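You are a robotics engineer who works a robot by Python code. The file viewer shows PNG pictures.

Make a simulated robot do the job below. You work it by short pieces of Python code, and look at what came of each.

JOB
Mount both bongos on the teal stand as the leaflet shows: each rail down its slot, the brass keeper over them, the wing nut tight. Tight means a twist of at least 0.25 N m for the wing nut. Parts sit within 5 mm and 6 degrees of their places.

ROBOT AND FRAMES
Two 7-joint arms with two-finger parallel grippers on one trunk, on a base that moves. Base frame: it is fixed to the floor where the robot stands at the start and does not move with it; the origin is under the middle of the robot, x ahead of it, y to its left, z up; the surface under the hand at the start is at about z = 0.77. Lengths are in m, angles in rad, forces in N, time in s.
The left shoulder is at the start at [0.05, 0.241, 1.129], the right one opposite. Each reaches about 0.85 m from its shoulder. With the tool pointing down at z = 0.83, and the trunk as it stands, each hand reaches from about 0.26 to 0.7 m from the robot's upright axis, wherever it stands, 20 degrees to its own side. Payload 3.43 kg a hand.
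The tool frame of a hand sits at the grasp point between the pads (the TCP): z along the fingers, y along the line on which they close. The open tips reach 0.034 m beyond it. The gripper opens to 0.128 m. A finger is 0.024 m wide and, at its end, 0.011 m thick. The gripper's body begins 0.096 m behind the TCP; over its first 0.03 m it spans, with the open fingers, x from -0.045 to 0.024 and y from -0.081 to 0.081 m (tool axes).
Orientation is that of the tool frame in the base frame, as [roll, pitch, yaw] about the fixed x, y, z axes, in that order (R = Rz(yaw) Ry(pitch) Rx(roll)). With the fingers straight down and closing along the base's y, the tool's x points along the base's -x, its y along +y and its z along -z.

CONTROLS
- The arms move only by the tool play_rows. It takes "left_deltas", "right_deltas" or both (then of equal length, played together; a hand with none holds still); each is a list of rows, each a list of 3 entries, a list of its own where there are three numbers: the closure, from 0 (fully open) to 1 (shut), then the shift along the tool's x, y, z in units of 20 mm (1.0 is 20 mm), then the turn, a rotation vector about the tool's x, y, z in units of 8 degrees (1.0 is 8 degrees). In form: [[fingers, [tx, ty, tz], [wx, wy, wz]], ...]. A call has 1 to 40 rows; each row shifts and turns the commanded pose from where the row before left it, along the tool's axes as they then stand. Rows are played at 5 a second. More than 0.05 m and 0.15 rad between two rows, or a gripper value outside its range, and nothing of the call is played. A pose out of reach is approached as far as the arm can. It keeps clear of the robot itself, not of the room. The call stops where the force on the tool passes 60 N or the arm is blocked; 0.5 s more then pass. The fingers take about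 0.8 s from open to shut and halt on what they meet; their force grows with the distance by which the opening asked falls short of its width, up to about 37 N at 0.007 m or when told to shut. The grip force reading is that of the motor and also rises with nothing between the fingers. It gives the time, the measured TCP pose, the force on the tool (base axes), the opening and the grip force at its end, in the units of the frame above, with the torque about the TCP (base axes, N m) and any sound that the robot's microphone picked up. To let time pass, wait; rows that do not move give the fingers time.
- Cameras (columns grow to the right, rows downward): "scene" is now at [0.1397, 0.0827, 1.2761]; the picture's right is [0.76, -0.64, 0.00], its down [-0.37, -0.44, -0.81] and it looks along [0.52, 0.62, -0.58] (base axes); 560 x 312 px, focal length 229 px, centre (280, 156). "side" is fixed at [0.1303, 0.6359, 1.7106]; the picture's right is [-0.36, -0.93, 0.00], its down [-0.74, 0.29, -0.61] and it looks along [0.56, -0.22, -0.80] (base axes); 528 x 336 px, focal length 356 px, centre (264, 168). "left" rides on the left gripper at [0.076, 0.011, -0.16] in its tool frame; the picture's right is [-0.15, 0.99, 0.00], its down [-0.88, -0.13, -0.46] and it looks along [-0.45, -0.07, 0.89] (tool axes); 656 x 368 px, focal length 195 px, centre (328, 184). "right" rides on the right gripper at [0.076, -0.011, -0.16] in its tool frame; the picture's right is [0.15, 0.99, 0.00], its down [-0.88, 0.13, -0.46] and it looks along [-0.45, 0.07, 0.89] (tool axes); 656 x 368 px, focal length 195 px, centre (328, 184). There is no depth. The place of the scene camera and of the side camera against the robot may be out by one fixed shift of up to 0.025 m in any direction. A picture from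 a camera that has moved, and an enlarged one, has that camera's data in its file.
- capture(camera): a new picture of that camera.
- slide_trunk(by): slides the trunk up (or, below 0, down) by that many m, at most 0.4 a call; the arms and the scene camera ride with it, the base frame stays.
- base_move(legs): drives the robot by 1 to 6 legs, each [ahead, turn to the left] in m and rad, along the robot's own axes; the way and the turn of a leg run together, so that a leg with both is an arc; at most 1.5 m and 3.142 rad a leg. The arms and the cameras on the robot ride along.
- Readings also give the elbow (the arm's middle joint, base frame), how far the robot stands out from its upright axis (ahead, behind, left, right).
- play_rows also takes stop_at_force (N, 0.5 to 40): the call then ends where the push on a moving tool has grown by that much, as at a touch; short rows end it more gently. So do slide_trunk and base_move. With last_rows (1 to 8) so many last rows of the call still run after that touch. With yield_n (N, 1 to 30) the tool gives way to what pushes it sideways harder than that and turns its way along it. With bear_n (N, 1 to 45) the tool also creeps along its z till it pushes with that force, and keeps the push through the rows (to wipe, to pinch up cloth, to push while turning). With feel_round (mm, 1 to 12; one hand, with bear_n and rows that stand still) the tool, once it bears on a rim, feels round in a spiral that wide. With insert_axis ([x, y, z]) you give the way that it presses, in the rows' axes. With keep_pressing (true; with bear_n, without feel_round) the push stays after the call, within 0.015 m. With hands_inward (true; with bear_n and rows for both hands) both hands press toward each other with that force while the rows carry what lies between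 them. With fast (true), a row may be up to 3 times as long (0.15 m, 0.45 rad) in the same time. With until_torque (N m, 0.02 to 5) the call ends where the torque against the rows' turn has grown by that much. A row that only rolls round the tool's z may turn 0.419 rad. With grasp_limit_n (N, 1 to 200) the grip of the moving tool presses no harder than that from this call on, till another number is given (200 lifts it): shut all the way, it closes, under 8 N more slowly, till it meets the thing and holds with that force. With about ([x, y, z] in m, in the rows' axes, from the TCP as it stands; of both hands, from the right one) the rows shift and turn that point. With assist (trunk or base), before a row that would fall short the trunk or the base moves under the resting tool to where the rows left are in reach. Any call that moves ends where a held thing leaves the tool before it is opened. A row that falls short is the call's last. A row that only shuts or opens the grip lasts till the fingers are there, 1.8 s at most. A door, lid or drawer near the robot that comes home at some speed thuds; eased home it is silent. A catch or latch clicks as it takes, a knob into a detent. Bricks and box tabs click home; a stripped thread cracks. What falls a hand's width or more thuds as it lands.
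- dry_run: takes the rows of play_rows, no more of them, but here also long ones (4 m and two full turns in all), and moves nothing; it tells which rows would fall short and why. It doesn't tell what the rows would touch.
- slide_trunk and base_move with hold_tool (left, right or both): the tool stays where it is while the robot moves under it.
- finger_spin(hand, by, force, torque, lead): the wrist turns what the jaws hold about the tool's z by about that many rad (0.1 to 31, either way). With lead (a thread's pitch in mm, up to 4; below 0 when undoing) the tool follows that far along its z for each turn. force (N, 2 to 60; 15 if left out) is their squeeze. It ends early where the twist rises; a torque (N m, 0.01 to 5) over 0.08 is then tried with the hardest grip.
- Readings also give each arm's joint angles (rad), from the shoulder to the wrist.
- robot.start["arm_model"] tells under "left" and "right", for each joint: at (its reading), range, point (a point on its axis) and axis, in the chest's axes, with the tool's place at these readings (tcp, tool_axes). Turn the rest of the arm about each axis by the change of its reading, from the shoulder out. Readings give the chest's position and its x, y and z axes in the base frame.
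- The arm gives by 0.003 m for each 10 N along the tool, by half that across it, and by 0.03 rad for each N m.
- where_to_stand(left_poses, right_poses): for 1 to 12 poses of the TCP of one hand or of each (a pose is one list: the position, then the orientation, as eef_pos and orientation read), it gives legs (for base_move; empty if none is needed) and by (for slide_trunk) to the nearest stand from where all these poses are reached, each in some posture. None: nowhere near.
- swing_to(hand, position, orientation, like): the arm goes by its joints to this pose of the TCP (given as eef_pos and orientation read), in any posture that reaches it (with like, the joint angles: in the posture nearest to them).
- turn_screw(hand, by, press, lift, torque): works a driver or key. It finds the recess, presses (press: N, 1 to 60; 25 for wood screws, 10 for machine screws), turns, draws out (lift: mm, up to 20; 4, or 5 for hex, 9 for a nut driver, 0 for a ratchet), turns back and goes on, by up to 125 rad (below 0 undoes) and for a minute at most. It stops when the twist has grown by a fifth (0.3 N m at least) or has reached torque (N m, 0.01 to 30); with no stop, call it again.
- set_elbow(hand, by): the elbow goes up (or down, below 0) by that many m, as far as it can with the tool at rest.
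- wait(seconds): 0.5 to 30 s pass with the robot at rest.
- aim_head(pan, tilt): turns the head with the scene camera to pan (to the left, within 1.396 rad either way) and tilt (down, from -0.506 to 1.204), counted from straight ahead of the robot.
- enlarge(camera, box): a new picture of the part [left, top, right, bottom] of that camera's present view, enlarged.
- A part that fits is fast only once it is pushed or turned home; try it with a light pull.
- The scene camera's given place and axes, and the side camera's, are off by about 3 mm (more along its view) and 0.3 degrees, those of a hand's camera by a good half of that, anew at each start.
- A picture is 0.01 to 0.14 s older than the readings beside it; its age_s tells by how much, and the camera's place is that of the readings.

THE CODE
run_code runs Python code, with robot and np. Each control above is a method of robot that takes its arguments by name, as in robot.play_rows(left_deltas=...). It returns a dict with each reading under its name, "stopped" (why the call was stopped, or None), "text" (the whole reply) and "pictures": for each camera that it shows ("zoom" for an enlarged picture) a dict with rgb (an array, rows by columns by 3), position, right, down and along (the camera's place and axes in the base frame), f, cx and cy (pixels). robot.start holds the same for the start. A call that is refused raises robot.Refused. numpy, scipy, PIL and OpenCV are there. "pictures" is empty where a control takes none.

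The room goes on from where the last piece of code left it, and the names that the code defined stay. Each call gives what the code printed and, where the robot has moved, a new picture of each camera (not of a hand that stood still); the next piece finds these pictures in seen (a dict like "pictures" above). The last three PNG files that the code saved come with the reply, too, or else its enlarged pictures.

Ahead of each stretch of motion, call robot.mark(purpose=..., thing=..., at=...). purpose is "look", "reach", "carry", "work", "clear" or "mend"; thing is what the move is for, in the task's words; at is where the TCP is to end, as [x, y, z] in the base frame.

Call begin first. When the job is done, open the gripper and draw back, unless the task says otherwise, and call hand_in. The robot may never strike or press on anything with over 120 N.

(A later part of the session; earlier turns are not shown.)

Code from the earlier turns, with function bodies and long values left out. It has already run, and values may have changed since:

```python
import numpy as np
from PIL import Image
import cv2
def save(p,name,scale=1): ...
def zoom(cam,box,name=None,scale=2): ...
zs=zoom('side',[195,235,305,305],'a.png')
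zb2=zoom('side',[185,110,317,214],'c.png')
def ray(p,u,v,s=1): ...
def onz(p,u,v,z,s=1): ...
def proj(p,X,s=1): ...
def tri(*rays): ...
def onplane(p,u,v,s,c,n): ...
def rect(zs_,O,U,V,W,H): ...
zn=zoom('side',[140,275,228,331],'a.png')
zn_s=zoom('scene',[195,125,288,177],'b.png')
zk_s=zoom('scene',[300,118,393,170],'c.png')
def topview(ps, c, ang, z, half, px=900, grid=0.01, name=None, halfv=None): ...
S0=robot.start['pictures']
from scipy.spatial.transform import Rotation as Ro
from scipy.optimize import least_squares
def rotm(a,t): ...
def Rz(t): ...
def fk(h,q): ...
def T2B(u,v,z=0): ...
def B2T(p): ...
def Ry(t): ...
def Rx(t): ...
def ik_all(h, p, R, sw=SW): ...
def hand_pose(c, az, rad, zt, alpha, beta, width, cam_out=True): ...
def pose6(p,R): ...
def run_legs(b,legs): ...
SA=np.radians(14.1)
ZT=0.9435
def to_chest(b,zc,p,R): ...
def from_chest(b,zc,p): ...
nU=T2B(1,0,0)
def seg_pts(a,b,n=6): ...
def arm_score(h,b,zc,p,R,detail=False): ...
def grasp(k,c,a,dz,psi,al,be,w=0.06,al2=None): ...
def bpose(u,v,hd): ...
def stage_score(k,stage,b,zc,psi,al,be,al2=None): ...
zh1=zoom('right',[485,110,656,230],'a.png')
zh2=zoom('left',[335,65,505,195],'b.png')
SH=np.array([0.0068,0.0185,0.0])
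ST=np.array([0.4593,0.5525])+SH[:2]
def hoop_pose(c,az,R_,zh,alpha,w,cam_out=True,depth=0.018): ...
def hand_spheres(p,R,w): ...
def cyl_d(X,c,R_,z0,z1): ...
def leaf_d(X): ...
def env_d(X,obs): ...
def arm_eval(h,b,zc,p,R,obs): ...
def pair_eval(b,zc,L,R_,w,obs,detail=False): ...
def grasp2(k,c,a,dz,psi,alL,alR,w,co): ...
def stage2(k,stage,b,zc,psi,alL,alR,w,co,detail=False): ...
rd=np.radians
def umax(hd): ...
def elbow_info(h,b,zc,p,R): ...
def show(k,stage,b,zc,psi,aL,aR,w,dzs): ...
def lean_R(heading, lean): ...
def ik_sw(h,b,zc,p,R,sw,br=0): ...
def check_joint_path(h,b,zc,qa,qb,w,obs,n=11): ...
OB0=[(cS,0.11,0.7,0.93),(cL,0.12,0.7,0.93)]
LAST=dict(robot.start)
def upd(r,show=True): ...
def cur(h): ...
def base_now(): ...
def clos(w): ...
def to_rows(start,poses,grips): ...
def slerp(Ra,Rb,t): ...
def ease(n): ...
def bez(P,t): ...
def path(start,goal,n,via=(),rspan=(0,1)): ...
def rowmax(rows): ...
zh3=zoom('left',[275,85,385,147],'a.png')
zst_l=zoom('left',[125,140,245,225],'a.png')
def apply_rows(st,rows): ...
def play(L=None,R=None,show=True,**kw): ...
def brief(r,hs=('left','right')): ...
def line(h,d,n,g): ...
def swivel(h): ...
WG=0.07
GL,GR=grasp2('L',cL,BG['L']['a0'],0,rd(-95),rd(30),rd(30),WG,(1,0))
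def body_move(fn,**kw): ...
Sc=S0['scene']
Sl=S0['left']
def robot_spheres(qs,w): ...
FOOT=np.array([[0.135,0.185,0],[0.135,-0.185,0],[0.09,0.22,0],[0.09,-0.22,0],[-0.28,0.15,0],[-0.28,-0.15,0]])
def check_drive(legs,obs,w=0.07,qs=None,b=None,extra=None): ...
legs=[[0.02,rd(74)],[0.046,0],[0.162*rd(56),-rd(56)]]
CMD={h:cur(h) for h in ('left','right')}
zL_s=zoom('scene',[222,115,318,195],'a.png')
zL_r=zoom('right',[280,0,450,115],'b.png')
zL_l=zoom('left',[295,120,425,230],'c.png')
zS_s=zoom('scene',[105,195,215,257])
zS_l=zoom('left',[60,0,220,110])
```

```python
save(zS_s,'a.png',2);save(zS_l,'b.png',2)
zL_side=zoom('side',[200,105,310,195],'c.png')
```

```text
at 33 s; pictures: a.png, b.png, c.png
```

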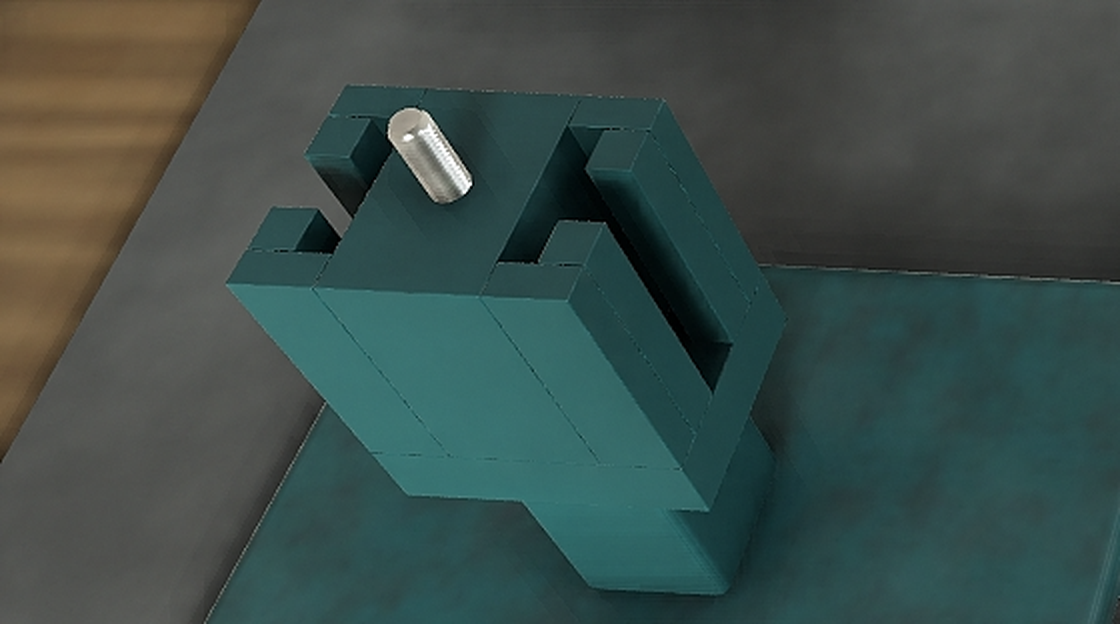

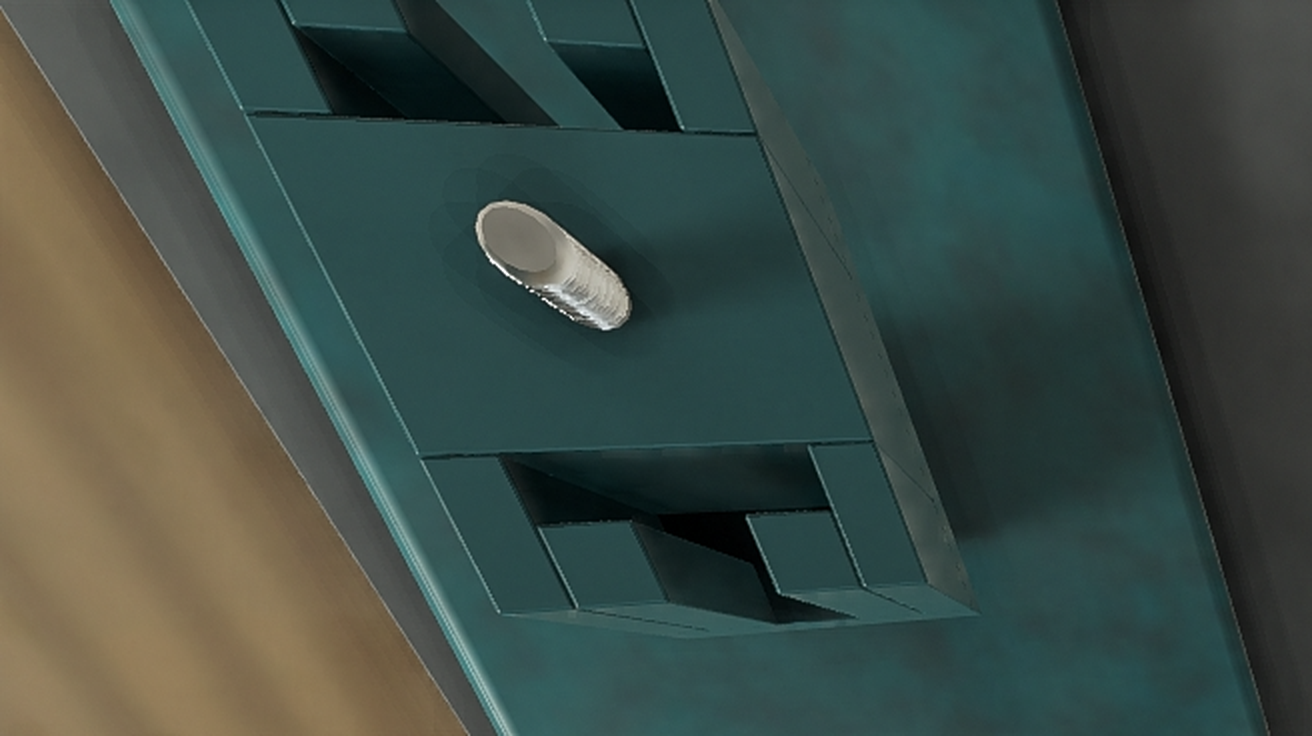

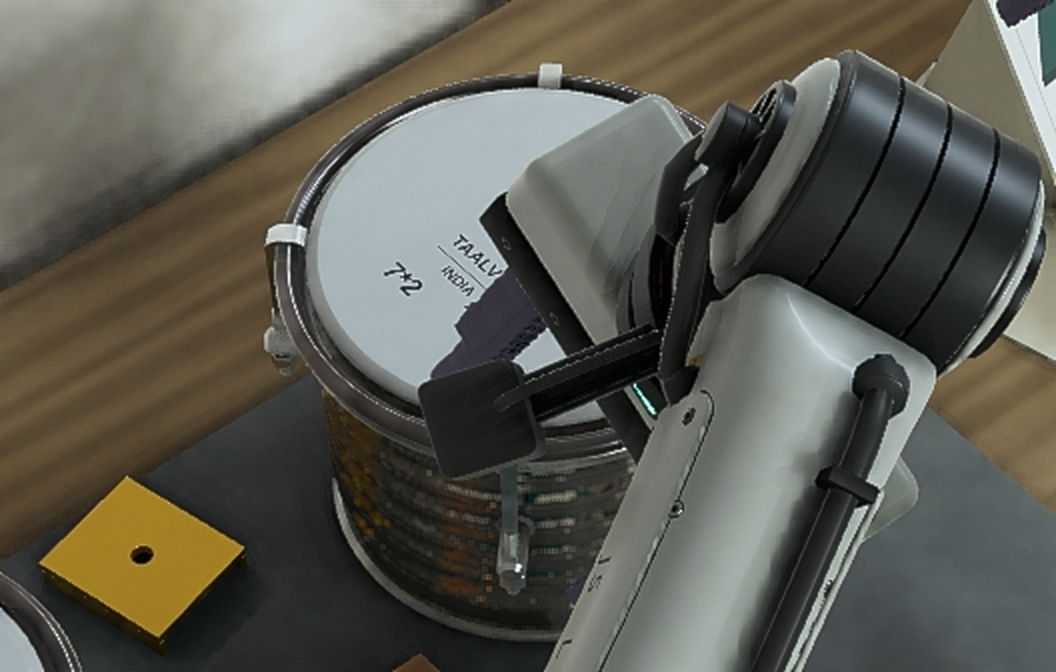

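```python
SP={'FL':(-1,1,0),'FR':(-1,-1,0),'BL':(1,1,0),'BR':(1,-1,0),'sF+':(-1,2,0),'sF-':(-1,-2,0),'sB+':(1,2,0),'sB-':(1,-2,0),'bFL':(-1,1,1),'bFR':(-1,-1,1),'bBL':(1,1,1),'bBR':(1,-1,1)}
VIEWS=[('side',zs,{'FL':(421,345),'FR':(664,181),'BR':(552,32),'BL':(309,187),'sF+':(483,300),'sF-':(602,222),'sB+':(375,147),'sB-':(494,71),'bFL':(438,479),'bFR':(665,325),'stud':(483,139)},0),
('scene',zn_s,{'FL':(604,127),'FR':(832,215),'BR':(954,131),'BL':(735,48),'sF+':(659,148),'sF-':(770,191),'bFR':(845,525),'bFL':(634,428),'nut0':(439,309)},1),
('right',zh1,{'FR':(1097,481),'BR':(1009,616),'bFL':(968,342),'bFR':(757,358),'sF-':(1160,474),'matFL':(1247,38)},2),
('left',zh2,{'bFL':(644,425),'bFR':(459,493),'FL':(768,502),'nut0':(960,392),'matFL':(925,33)},3),
('left',zst_l,{'FR':(239,424),'sF-':(358,397),'sF+':(598,341),'FL':(726,311),'bBL':(1130,83),'sB+':(884,545),'stud':(559,638)},4),
('left',zh3,{'nut0':(646,338)},4),
('scene',zS_s,{'FL':(228,283),'FR':(569,301),'BR':(663,99),'BL':(346,86),'sF+':(315,288),'sF-':(481,296),'sB+':(426,90),'sB-':(580,97),'bFL':(408,494),'bFR':(708,511),'bBR':(786,320),'stud':(406,121)},5),
('left',zS_l,{'FR':(499,611),'BR':(929,583),'sF-':(422,457),'sB-':(872,441),'sF+':(246,113),'sB+':(756,133),'bBR':(980,612),'stud':(518,238)},6),
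('side',zn,{'nut0':(504,359)},0),
('side',zb2,{'ra':(712,393),'rb':(766,359),'rba':(710,481),'ballF':(552,157),'ballN':(584,186),'lineF':(476,180),'lineN':(541,239),'kh':(220,448),'star':(444,208)},0),
('scene',zk_s,{'ra':(654,348),'rb':(774,381),'rba':(603,558),'rbb':(722,597),'kh':(320,228)},1),
('scene',zL_s,{'ra':(529,447),'rb':(617,446),'rba':(535,572),'rbb':(620,571),'ballF':(581,145),'ballN':(582,180),'lineF':(490,130),'lineN':(489,202),'kh':(223,313),'star':(441,137)},5),
('right',zL_r,{'ra':(279,40),'rb':(275,233),'rbb':(160,264),'ballN':(787,281),'ballF':(856,299),'lineN':(790,66),'lineF':(935,121)},7),
('left',zL_l,{'ra':(360,503),'rb':(387,591),'rba':(272,425),'star':(815,248)},6)]
CAMS=['side','scene','left','right']
def corr(p,cp,sh=None):
    B=np.stack([p['right'],p['down'],p['along']],1).astype(float);u_,_,v_=np.linalg.svd(B);B=u_@v_
    B2=B@Ro.from_rotvec(cp[3:6]).as_matrix();pos=np.array(p['position'])+B@cp[:3]+(sh if sh is not None else 0)
    q=dict(p);q.update(position=pos,right=B2[:,0],down=B2[:,1],along=B2[:,2]);return q
def stand_pt(k,s):
    a,b,c=SP[k];bb=np.sign(b)*(s[5] if abs(b)==1 else s[6])
    return np.array([s[0],s[1],s[2]])+Rz(s[3])@np.array([a*s[4],bb,-c*s[7]])
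def run_ba(VIEWS,rot_shift=False,sig=1.5):
    free=sorted({k for v in VIEWS for k in v[2] if k not in SP});nv=max(v[3] for v in VIEWS)+1
    x0=[np.zeros(24),SH,[ST[0],ST[1],ZT,SA,0.024,0.035,0.017,0.089],np.zeros(6*nv)]
    for k in free:
        x0.append(tri(*[ray(corr(v[1],np.zeros(6),SH if v[0] in('side','scene') else None),*v[2][k],2) for v in VIEWS if k in v[2]])[0])
    x0=np.concatenate(x0);o=35+6*nv
    def f(x):
        r=[]
        for cam,z,obs,vi in VIEWS:
            i=CAMS.index(cam);sh=None
            if i<2: sh=x[24:27] if not(rot_shift and vi==5) else Rz(0.347)@x[24:27]
            c=corr(z,x[6*i:6*i+6]+x[35+6*vi:41+6*vi],sh)
            X=np.array([stand_pt(k,x[27:35]) if k in SP else x[o+3*free.index(k):o+3*free.index(k)+3] for k in obs])
            r.append(((proj(c,X,2)-np.array(list(obs.values())))/sig).ravel())
        pr=np.array([0.002,0.002,0.003]+[rd(0.25)]*3)
        r.append(x[:24]/np.concatenate([pr,pr,pr*0.6,pr*0.6]));r.append(x[35:o]/np.tile([0.0003]*3+[rd(0.05)]*3,nv))
        return np.concatenate(r)
    s=least_squares(f,x0,loss='soft_l1',x_scale='jac');x=s.x
    return s,x,{k:x[o+3*i:o+3*i+3] for i,k in enumerate(free)}
for rs in (False,True):
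    s,x,PT=run_ba(VIEWS,rs);print(rs,'cost',s.cost,len(s.fun))
    print(x[:24].reshape(4,6)*np.array([1000]*3+[57.3]*3));print('shift',x[24:27],'stand',x[27:35],np.degrees(x[30]))
    print({k:v.round(4) for k,v in PT.items()})
```

```text
False cost 43.168357963156765 262
[[-1.4153 -0.2843  3.4238  0.0136 -0.0306 -0.1574]
 [-0.8733 -0.6395 -1.279  -0.0061  0.0251 -0.0607]
 [-1.6344 -0.5307  1.1295 -0.054  -0.0256 -0.0007]
 [-0.0703 -0.7588 -0.7402  0.0366 -0.0012 -0.0788]]
shift [0.0039 0.0136 0.0025] stand [0.4635 0.567  0.9472 0.2488 0.0236 0.0346 0.017  0.0895] 14.253130139301147
{'ballF': array([0.8135, 0.4163, 0.9342]), 'ballN': array([0.7927, 0.4087, 0.9341]), 'kh': array([0.8103, 0.5923, 0.7989]), 'lineF': array([0.8129, 0.4534, 0.9337]), 'lineN': array([0.7703, 0.4378, 0.9338]), 'matFL': array([0.3217, 0.7222, 0.7813]), 'nut0': array([0.4538, 0.7421, 0.8082]), 'ra': array([0.6797, 0.3903, 0.9061]), 'rb': array([0.69  , 0.3623, 0.9064]), 'rba': array([0.6793, 0.3906, 0.8404]), 'rbb': array([0.6898, 0.3613, 0.8397]), 'star': array([0.8029, 0.4704, 0.9334]), 'stud': array([0.4634, 0.567 , 0.9714])}
True cost 47.56997011844622 262
[[-4.9897  0.2434  1.7333 -0.0058 -0.0817 -0.1526]
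 [-3.6741 -3.8304  1.1045  0.0092 -0.0053 -0.0455]
 [-1.862  -0.4285  0.972  -0.046  -0.0156 -0.0099]
 [-0.1655 -0.7968 -0.9244  0.0392  0.0046 -0.0798]]
shift [0.004  0.0087 0.0014] stand [0.4633 0.5668 0.9475 0.249  0.0236 0.0346 0.017  0.0894] 14.263870911871866
{'ballF': array([0.8133, 0.4164, 0.9343]), 'ballN': array([0.7924, 0.4088, 0.9342]), 'kh': array([0.8101, 0.5924, 0.799 ]), 'lineF': array([0.8126, 0.4535, 0.9339]), 'lineN': array([0.7701, 0.4378, 0.934 ]), 'matFL': array([0.3215, 0.722 , 0.7816]), 'nut0': array([0.4536, 0.7419, 0.8086]), 'ra': array([0.6794, 0.3903, 0.9062]), 'rb': array([0.6898, 0.3624, 0.9066]), 'rba': array([0.6791, 0.3907, 0.8406]), 'rbb': array([0.6896, 0.3614, 0.8398]), 'star': array([0.8026, 0.4704, 0.9335]), 'stud': array([0.4632, 0.5669, 0.9716])}
at 33 s; pictures: none, as the robot has not moved
```

```python
s,XB,PT=run_ba(VIEWS,False)
SH=XB[24:27].copy();CP={c:XB[6*i:6*i+6].copy() for i,c in enumerate(CAMS)}
def C(z,cam): return corr(z,CP[cam],SH if cam in('side','scene') else None)
ST=XB[27:29].copy();ZT=XB[29];SA=XB[30];eV=np.array([-np.sin(SA),np.cos(SA)]);eU=np.array([np.cos(SA),np.sin(SA)])
sil=[(C(zL_s,'scene'),[(302,205),(826,195),(560,29),(330,125),(790,100)]),
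(C(zL_l,'left'),[(994,290),(803,65),(660,700),(950,135),(975,415)]),
(C(zL_r,'right'),[(1121,40),(715,716),(1077,300),(930,620),(590,665)]),
(C(zb2,'side'),[(575,32),(345,155),(440,60),(700,65),(778,165)])]
def fit_torus(sil,x0):
    th=np.linspace(0,2*np.pi,1440)
    def f(x):
        ring=np.stack([x[0]+x[3]*np.cos(th),x[1]+x[3]*np.sin(th),np.full_like(th,x[2])],1);r=[]
        for c,uvs in sil:
            for uv in uvs:
                o,d=ray(c,*uv,2);r.append(np.linalg.norm(np.cross(ring-o,d),axis=1).min()-x[4])
        return np.array(r+[(x[4]-0.005)*0.1])*1000
    s=least_squares(f,x0,loss='soft_l1',f_scale=0.5,diff_step=1e-4);return s.x,s.fun
x,e=fit_torus(sil,[0.80,0.418,0.925,0.094,0.005]);print(x,x[3]+x[4],e.round(1))
def overlay(c,curves,name,scale=2):
    im=np.array(Image.fromarray(np.asarray(c['rgb'])).resize((c['rgb'].shape[1]*scale,c['rgb'].shape[0]*scale),Image.LANCZOS))
    for X,col in curves:
        q=proj(c,X,scale);cv2.polylines(im,[np.round(q*16).astype(np.int32)],False,col,1,cv2.LINE_AA,4)
    if name: Image.fromarray(im).save(name)
    return im
def circ(c,R_,z): th=np.linspace(0,2*np.pi,120);return np.stack([c[0]+R_*np.cos(th),c[1]+R_*np.sin(th),np.full_like(th,z)],1)
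cv=[(circ(x,x[3]+x[4],x[2]),(255,0,0)),(circ(x,0.096,0.910),(0,255,0)),(circ(x,0.0895,0.784),(255,255,0))]
overlay(C(zL_s,'scene'),cv,'a.png');overlay(C(zL_l,'left'),cv,'b.png');overlay(C(zL_r,'right'),cv,'c.png')
```

```text
[0.8022 0.418  0.9262 0.101  0.0012] 0.1021073479920025 [ 0.2  0.  -0.5 -0.2  0.1 -0.7 -0.   0.1 -0.2 -0.5  0.7  0.1  0.4  1.3
  1.1 -0.9 -0.6 -0.1  0.4  0.1 -0.4]
at 33 s; pictures: a.png, b.png, c.png
```

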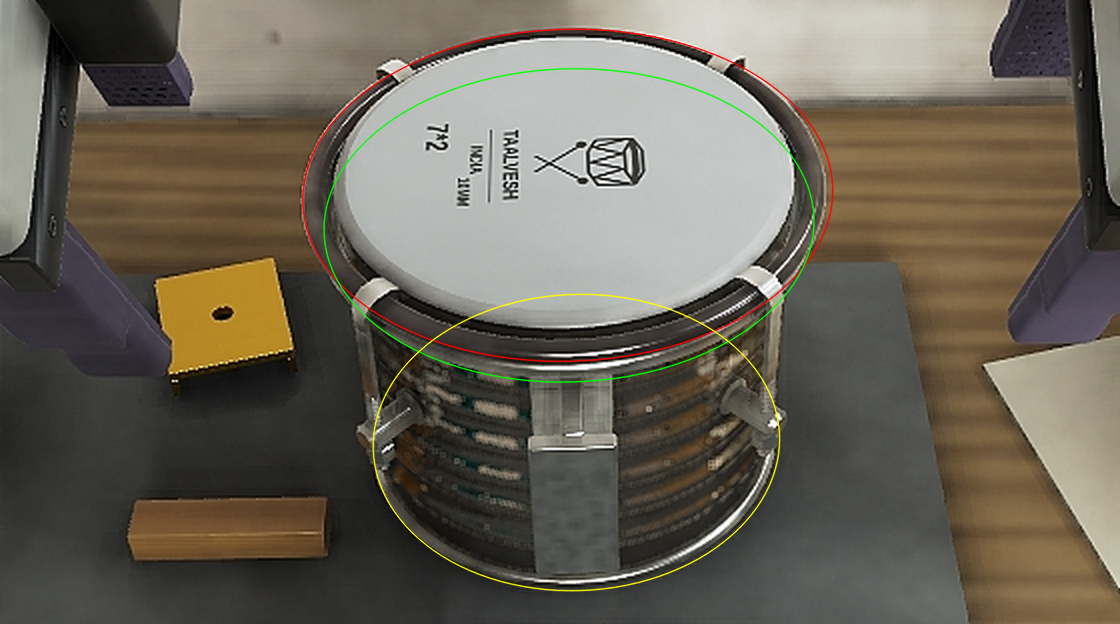

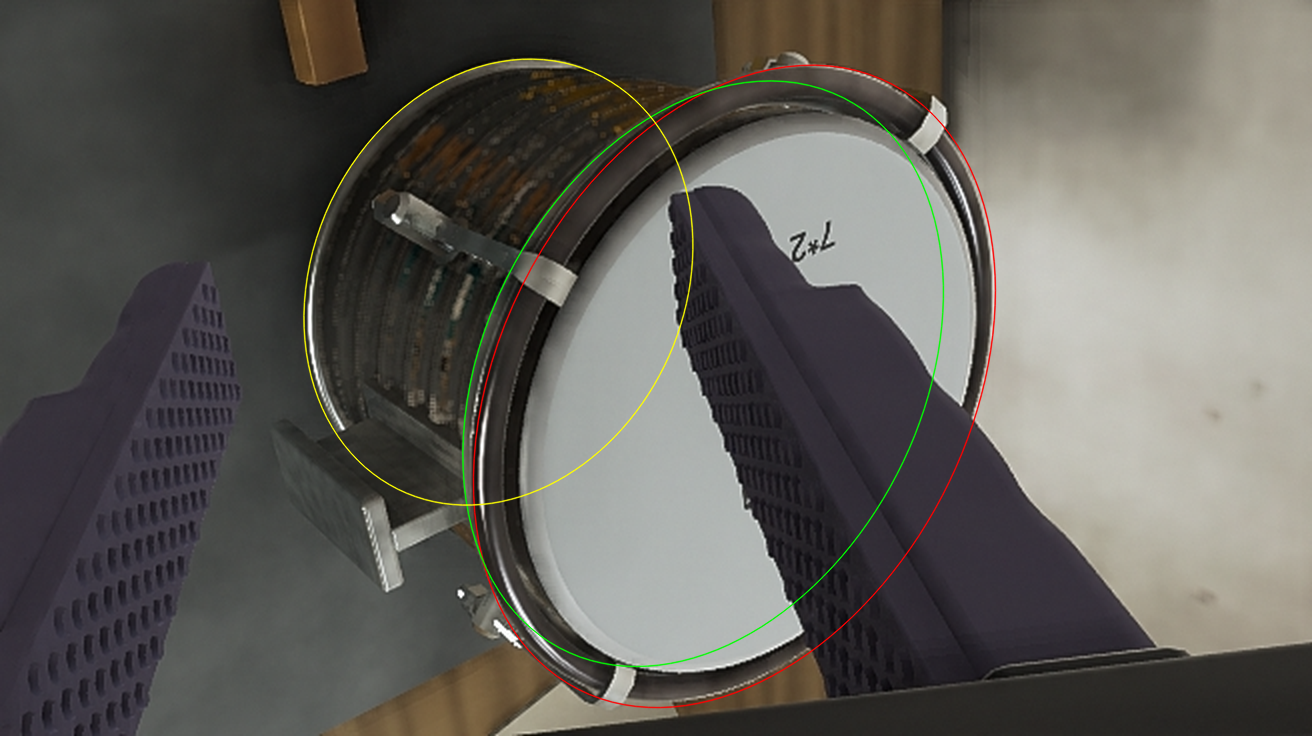

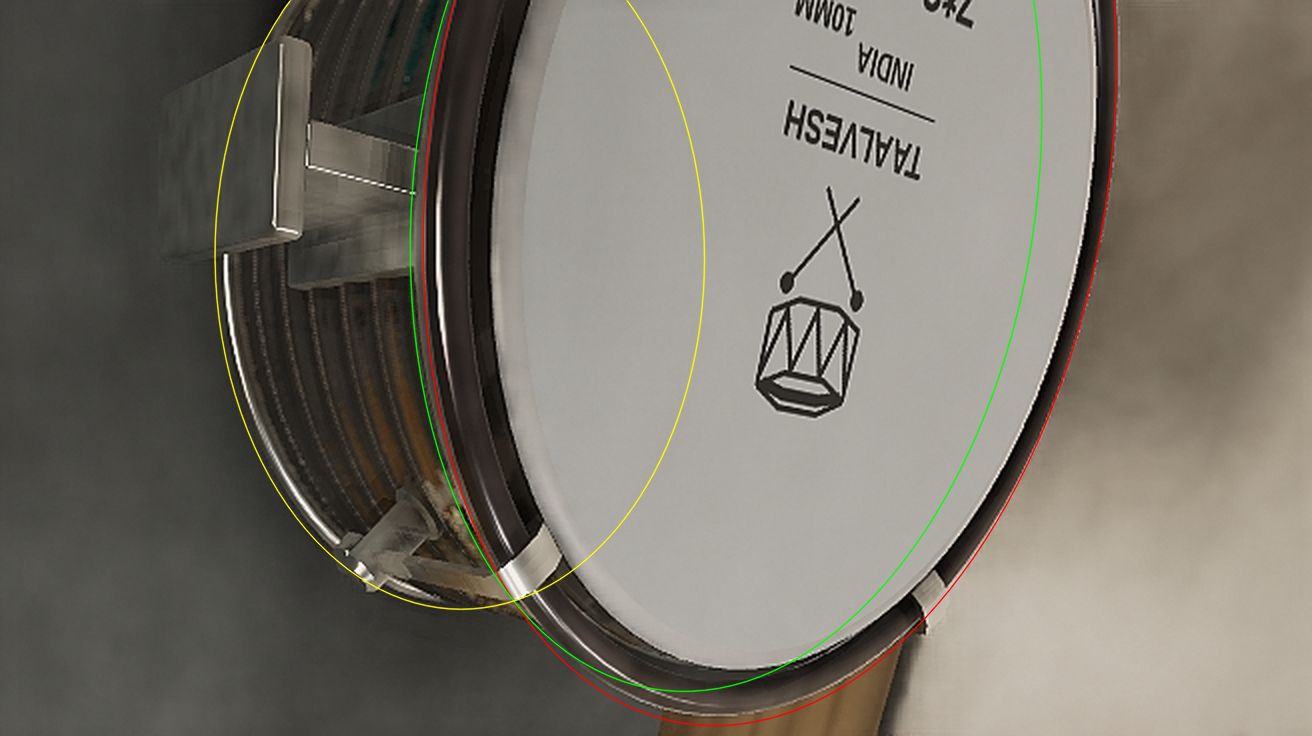

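```python
cL=np.array([0.802,0.419]);cS=np.array([0.674,0.706])+SH[:2]+[0.001,0.0005];ZM=0.782
LF0=np.array([0.732,0.138,0.7836])+SH
BG={'L':dict(c0=cL,a0=rd(200.15),c1=ST+eV*(0.018+0.1247),a1=SA+rd(270),hoop=0.1005,dr=0.1247),
    'S':dict(c0=cS,a0=rd(20.5),c1=ST-eV*0.130,a1=SA+rd(90),hoop=0.0875,dr=0.112)}
OBS={'L':[(cS,0.10,0.7,0.934)],'S':[(BG['L']['c1'],0.105,0.7,0.974)]}
def grasp2(k,c,a,dz,psi,alL,alR,w,co,gap=0):
    g=BG[k]
    L=hoop_pose(c,a+psi,g['hoop'],0.925+dz,-alL,w,co[0]);R=hoop_pose(c,a+psi+np.pi,g['hoop'],0.925+dz,alR,w,co[1])
    n=np.array([np.cos(a+psi),np.sin(a+psi),0])
    return (L[0]+n*gap,L[1]),(R[0]-n*gap,R[1])
PSI=rd(-95);AL=rd(31)
b,zc=base_now()
GL,GR=grasp2('L',cL,BG['L']['a0'],0,PSI,AL,AL,WG,(1,0),0.004)
print(elbow_info('left',b,zc,*GL));print(elbow_info('right',b,zc,*GR))
n=14
nL=GL[1][:,0]
PL=path(CMD['left'],GL,n,via=[GL[0]-GL[1][:,2]*0.11+nL*0.012]);PR=path(CMD['right'],GR,n,via=[GR[0]-GR[1][:,2]*0.11-nL*0.012])
def finger_pts(p,R,w):
    L=np.array([(x,s*(w/2+y),z) for x in(-0.012,0.012) for s in(-1,1) for y in (0,0.011) for z in np.linspace(0.034,-0.096,27)]);return p+L@R.T
for a,c in zip(PL,PR):
    print(a[0],c[0],'to bongo %.4f %.4f'%tuple(cyl_d(finger_pts(*h,WG),cL,0.1005,0.915,0.934).min() for h in (a,c)),'leaflet %.3f'%(leaf_d(hand_spheres(*c,WG)[0])-hand_spheres(*c,WG)[1]).min())
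rl=to_rows(CMD['left'],PL,[clos(WG)]*n);rr_=to_rows(CMD['right'],PR,[clos(WG)]*n);print(rowmax(rl),rowmax(rr_))
# carry, in the present base pose
TURN=rd(50)
def rigid(pose,c_from,a_from,c_to,a_to):
    Rr=Rz(a_to-a_from);return c_to+Rr@(pose[0]-c_from),Rr@pose[1]
pv=np.array([*LAST['robot x, y, heading'][:2],0])
cT=pv+Rz(-TURN)@(np.array([*BG['L']['c1'],0])-pv)+[0,0,0.20];aT=BG['L']['a1']-TURN
c0=np.array([*cL,0]);a0=BG['L']['a0']
m=22;ts=ease(m)
BP=[(bez([c0,c0+[0,0,0.16],cT+[0.03,0.01,0],cT],t),a0+(aT-a0)*np.clip((t-0.12)/0.88,0,1)) for t in ts]
G0=grasp2('L',cL,a0,0,PSI,AL,AL,WG,(1,0))
CL=[rigid(G0[0],c0,a0,*x) for x in BP];CR=[rigid(G0[1],c0,a0,*x) for x in BP]
for i in (5,10,15,21): print(B2T(BP[i][0]),'\n  ',elbow_info('left',b,zc,*CL[i]),'\n  ',elbow_info('right',b,zc,*CR[i]))
print(robot.dry_run(left_deltas=rl+to_rows(GL,CL,[clos(WG)]*m),right_deltas=rr_+to_rows(GR,CR,[clos(WG)]*m))['text'])
```

```text
d0.584 sw   -5.. 135 wall first 0.324 worst 0.230 q [ 1.04 -0.11 -0.26  0.73  0.08 -1.23 -1.39]
d0.577 sw   -5.. 135 wall first 0.663 worst 0.663 q [ 1.   -0.17 -0.31  0.8  -0.05 -1.3   2.  ]
[0.6165 0.4795 1.0567] [0.7029 0.2363 1.0564] to bongo 0.1214 0.1291 leaflet 0.105
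[0.627  0.4838 1.0518] [0.7111 0.2415 1.0515] to bongo 0.1139 0.1211 leaflet 0.098
[0.6403 0.489  1.045 ] [0.7215 0.2482 1.0448] to bongo 0.1018 0.1097 leaflet 0.089
[0.6557 0.4948 1.0365] [0.7337 0.2559 1.0363] to bongo 0.0866 0.0944 leaflet 0.079
[0.6724 0.5008 1.0261] [0.747  0.2641 1.0259] to bongo 0.0699 0.0773 leaflet 0.072
[0.6896 0.5066 1.0141] [0.7608 0.2726 1.014 ] to bongo 0.0527 0.0594 leaflet 0.067
[0.7064 0.5117 1.0007] [0.7745 0.2809 1.0006] to bongo 0.0357 0.0417 leaflet 0.068
[0.7223 0.5161 0.9865] [0.7875 0.2886 0.9864] to bongo 0.0211 0.0262 leaflet 0.071
[0.7367 0.5196 0.9719] [0.7994 0.2954 0.9719] to bongo 0.0128 0.0165 leaflet 0.074
[0.7491 0.5221 0.9577] [0.81   0.3014 0.9577] to bongo 0.0081 0.0102 leaflet 0.069
[0.7594 0.5238 0.9446] [0.8188 0.3062 0.9446] to bongo 0.0056 0.0061 leaflet 0.060
[0.7676 0.5248 0.9333] [0.8259 0.31   0.9333] to bongo 0.0046 0.0047 leaflet 0.054
[0.7735 0.5254 0.9243] [0.8311 0.3127 0.9243] to bongo 0.0037 0.0037 leaflet 0.050
[0.7774 0.5256 0.9181] [0.8346 0.3145 0.9181] to bongo 0.0029 0.0029 leaflet 0.049
(np.float64(0.022131124185726176), np.float64(0.004578963115208512)) (np.float64(0.020810194239731267), np.float64(0.004188049332999652))
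[0.884  0.1383 0.0849] 
   d0.566 sw   -5.. 135 wall first 0.340 worst 0.217 q [ 1.1  -0.14 -0.26  0.91  0.04 -1.48 -1.3 ] 
   d0.563 sw   -5.. 135 wall first 0.665 worst 0.665 q [ 1.09 -0.14 -0.27  0.93  0.01 -1.5   1.89]
[0.8527 0.0952 0.16  ] 
   d0.540 sw    0.. 135 wall first 0.371 worst 0.231 q [ 1.15 -0.21 -0.38  1.11 -0.03 -1.79 -1.  ] 
   d0.544 sw   -5.. 135 wall first 0.692 worst 0.692 q [ 1.16 -0.04 -0.21  1.08  0.18 -1.68  1.63]
[0.8133 0.052  0.1941] 
   d0.528 sw   55.. 135 wall first 0.300 worst 0.267 q [ 1.53 -0.   -1.18  1.19  0.82 -1.84 -0.22] 
   d0.529 sw   -5.. 135 wall first 0.722 worst 0.722 q [ 1.18  0.07 -0.16  1.18  0.35 -1.81  1.42]
[0.7895 0.0395 0.2   ] 
   d0.522 sw   75.. 135 wall first 0.297 worst 0.288 q [ 1.73 -0.02 -1.46  1.23  1.14 -1.81  0.1 ] 
   d0.527 sw   -5.. 135 wall first 0.733 worst 0.733 q [ 1.18  0.1  -0.14  1.2   0.44 -1.85  1.3 ]
every row is in reach
at 33 s; pictures: scene, side
```

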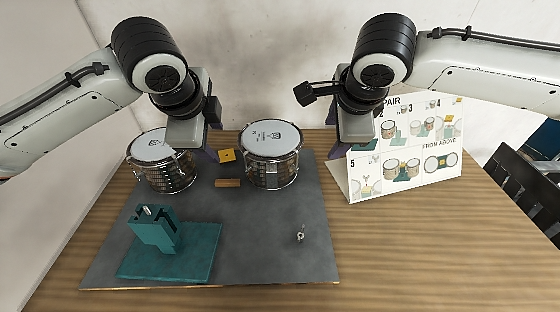

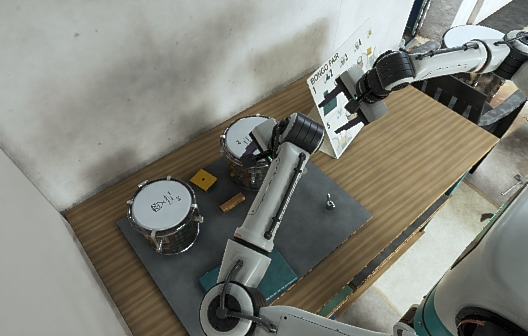

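```python
GL,GR=grasp2('L',cL,BG['L']['a0'],0,PSI,AL,AL,WG,(1,0),0.006)
PL=path(CMD['left'],GL,n,via=[GL[0]-GL[1][:,2]*0.11+nL*0.014]);PR=path(CMD['right'],GR,n,via=[GR[0]-GR[1][:,2]*0.11-nL*0.014])
rl=to_rows(CMD['left'],PL,[clos(WG)]*n);rr_=to_rows(CMD['right'],PR,[clos(WG)]*n)
robot.mark(purpose='reach',thing='large bongo',at=list(map(float,GL[0])))
r=play(L=rl[:10],R=rr_[:10],show=False);print(r['stopped'],r['left_force'],r['right_force'])
if not r['stopped']:
    r=play(L=rl[10:],R=rr_[10:],stop_at_force=8)
print(swivel('left'),swivel('right'))
zg=zoom('scene',[215,105,330,195],'a.png');zgl=zoom('left',[230,120,430,240],'b.png');zgr=zoom('right',[230,110,430,230],'c.png')
```

```text
None [-0.2, -0.3, -0.1] [-0.6, -0.2, 1.0]
time: 38.4
left_eef_pos: [0.7755, 0.5275, 0.9186]
left_orientation: [2.599, 0.0, 1.833]
left_force: [-1.1, 0.2, 0.2]
left_wrist_torque: [0.02, -0.01, -0.02]
left_gripper_width: 0.07
left_grip_force: 0.1
left_joint angles: [1.258, 0.136, -1.183, 0.724, 0.857, -1.072, -1.063]
left_elbow: [0.3588, 0.53, 1.1314]
right_eef_pos: [0.8346, 0.313, 0.9184]
right_orientation: [2.608, -0.005, 1.838]
right_force: [-0.1, -0.4, 0.7]
right_wrist_torque: [-0.06, -0.01, 0.03]
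right_gripper_width: 0.0702
right_grip_force: 0.1
right_joint angles: [1.388, 0.143, -1.562, 0.817, 1.038, -1.066, 2.47]
right_elbow: [0.5517, 0.035, 1.1666]
left joints allow a turn about the tool's z of: [1.92, -4.363]
right joints allow a turn about the tool's z of: [0.524, -5.585]
robot x, y, heading: [0.1291, 0.1607, 0.345]
chest position: [0.125, 0.162, 1.2209]
stops so far: 1
left meas-cmd [-0.0014 -0.0001  0.0005] rot [ 0.02 -0.09 -0.13]
right meas-cmd [-0.0005  0.0004  0.0003] rot [0.16 0.49 0.16]
(np.float64(66.0), np.float64(0.5846933477077785)) (np.float64(87.0), np.float64(0.5757127216826011))
at 38 s; pictures: scene, right, left, side, a.png, b.png, c.png
```

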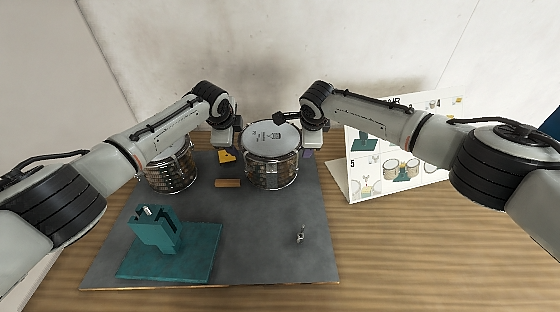

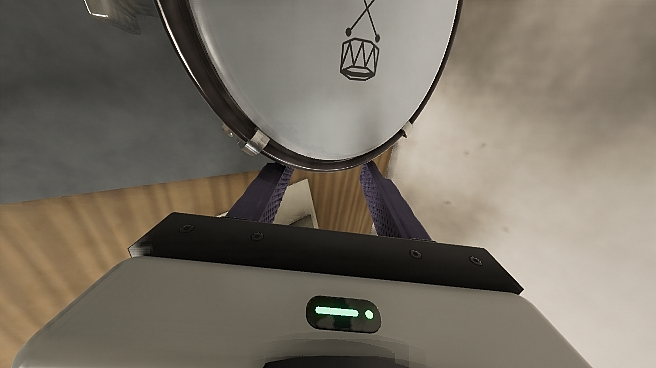

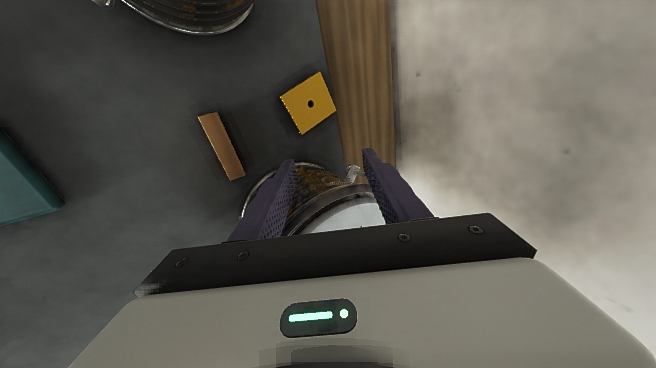

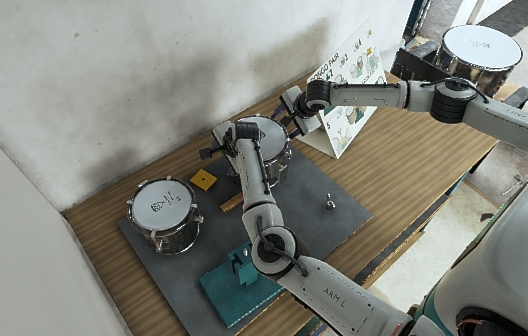

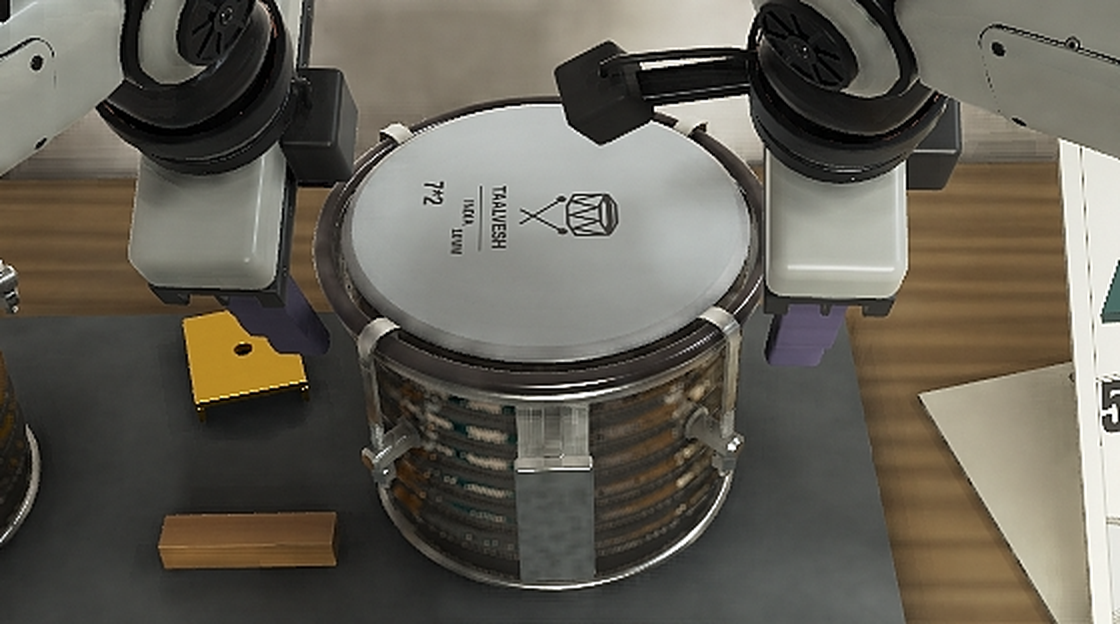

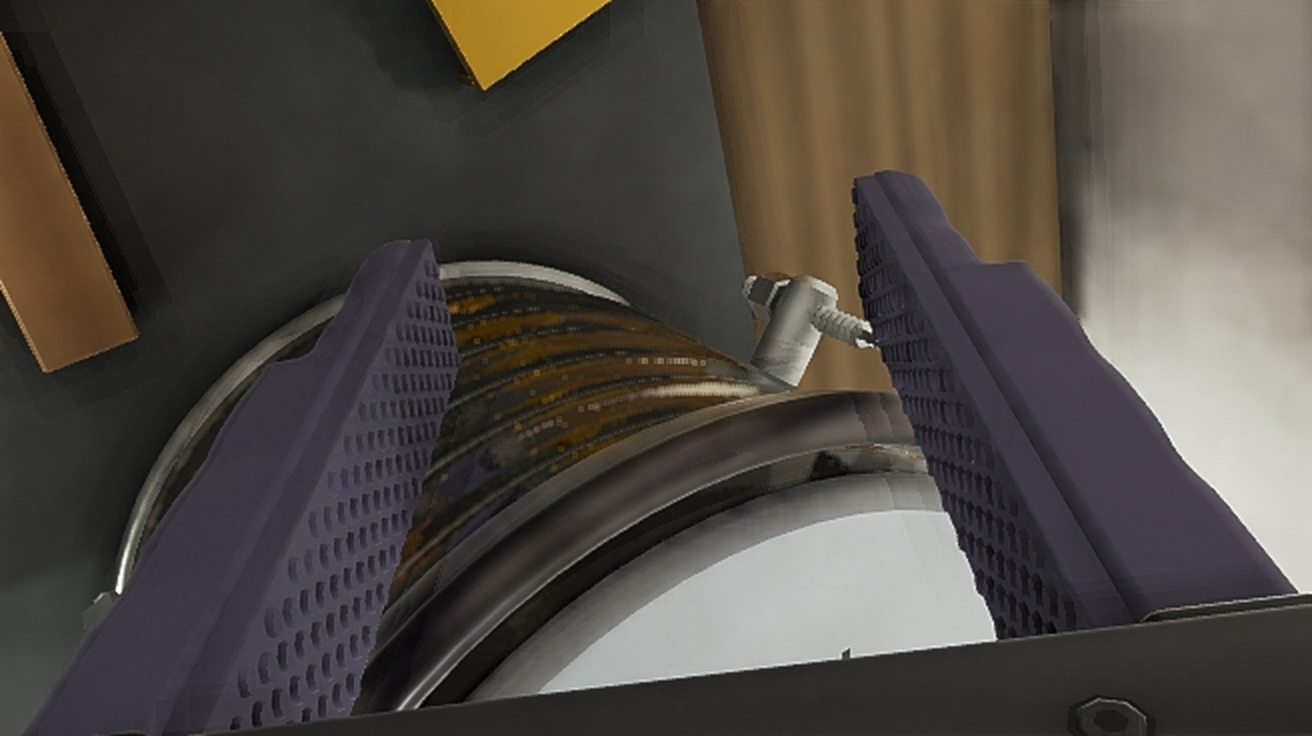

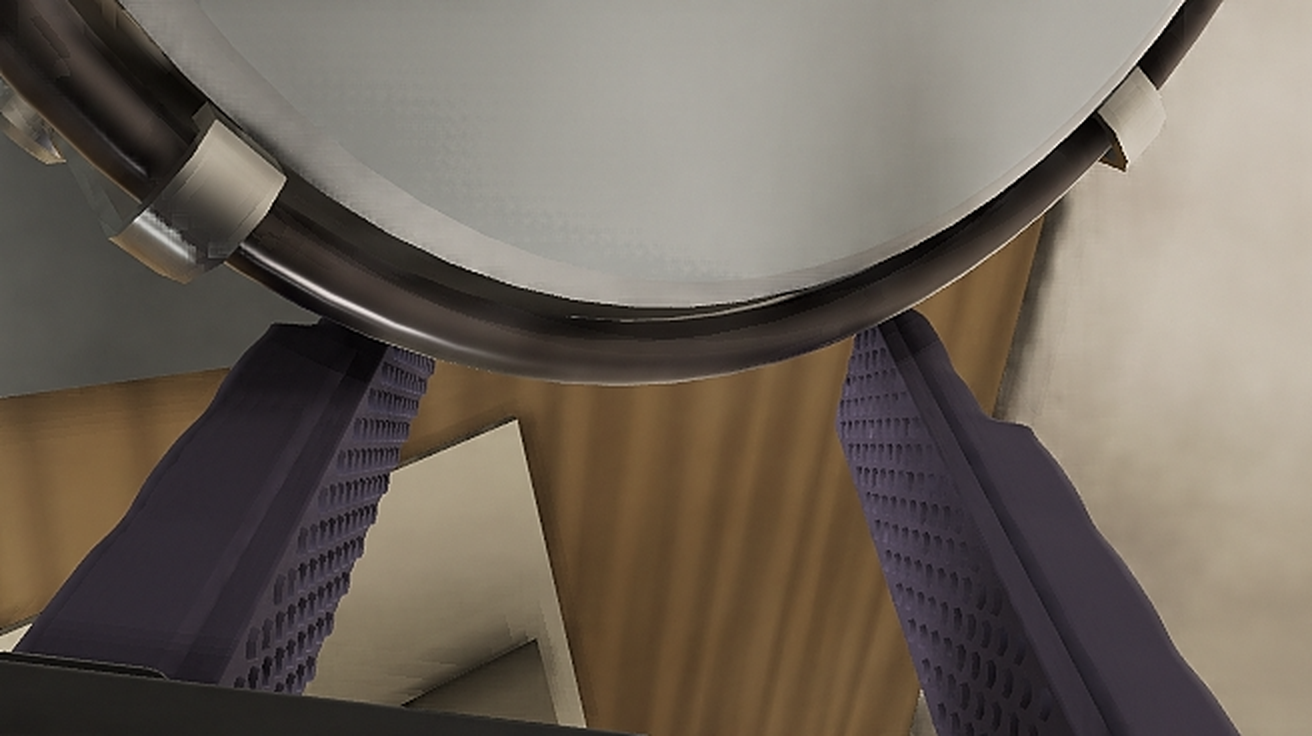

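```python
def about_pt(X):
    p,R=cur('right');return list(map(float,R.T@(np.array(X)-p)))
def mid(): return (cur('left')[0]+cur('right')[0])/2
PRE={h:cur(h) for h in CMD}
still=[[clos(WG),[0,0,0],[0,0,0]]]*8
robot.mark(purpose='work',thing='large bongo (grip between both hands)',at=list(map(float,GL[0])))
r=play(L=still,R=still,bear_n=25,hands_inward=True,about=about_pt(mid()))
def contact_report():
    for h in ('left','right'):
        p,R=cur(h);F=np.array(LAST[h+'_force']);T=np.array(LAST[h+'_wrist_torque'])
        Ft=R.T@F;Tt=R.T@T
        print(h,'F tool',Ft.round(1),'T tool',Tt.round(2),'contact y,z ~',round(-Tt[2]/Ft[0],4),round(Tt[1]/Ft[0],4))
    print('sum F',np.array(LAST['left_force'])+np.array(LAST['right_force']))
contact_report()
print([(h,(cur(h)[0]-PRE[h][0])@nL) for h in PRE])
zg2=zoom('scene',[215,105,330,195],'a.png');zgl2=zoom('left',[230,120,430,240],'b.png');zgr2=zoom('right',[230,110,430,230],'c.png')
```

```text
time: 40.1
left_eef_pos: [0.7771, 0.5209, 0.9174]
left_orientation: [2.602, -0.022, 1.842]
left_force: [-8.0, 22.2, 2.7]
left_mean force: [-3.97, 14.35, 1.06]
left_wrist_torque: [0.0, 0.01, -0.29]
left_gripper_width: 0.07
left_grip_force: 0.8
left_joint angles: [1.267, 0.103, -1.187, 0.688, 0.834, -1.079, -1.052]
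left_elbow: [0.3646, 0.5195, 1.1371]
right_eef_pos: [0.8347, 0.3171, 0.9184]
right_orientation: [2.607, 0.025, 1.84]
right_force: [3.4, -25.4, 4.6]
right_mean force: [0.76, -17.5, 2.59]
right_wrist_torque: [-0.12, 0.14, 0.78]
right_gripper_width: 0.0709
right_grip_force: 2.2
right_joint angles: [1.386, 0.098, -1.559, 0.756, 1.025, -1.08, 2.447]
right_elbow: [0.543, 0.0485, 1.1637]
left joints allow a turn about the tool's z of: [1.92, -4.363]
right joints allow a turn about the tool's z of: [0.524, -5.411]
robot x, y, heading: [0.1291, 0.1607, 0.345]
chest position: [0.1252, 0.1627, 1.2208]
stops so far: 1
left meas-cmd [ 0.0002 -0.0067 -0.0007] rot [1.19 0.41 0.39]
right meas-cmd [-0.0004  0.0045  0.0003] rot [-1.48 -0.02  0.27]
left F tool [23.6 -0.4 -2.8] T tool [ 0.   -0.15  0.25] contact y,z ~ -0.0106 -0.0062
right F tool [-25.5  -1.   -5.2] T tool [ 0.15  0.33 -0.71] contact y,z ~ -0.028 -0.013
sum F [-4.6 -3.2  7.3]
[('left', np.float64(-0.006788771648459299)), ('right', np.float64(0.0039313695195609235))]
at 40 s; pictures: scene, right, left, side, a.png, b.png, c.png
```

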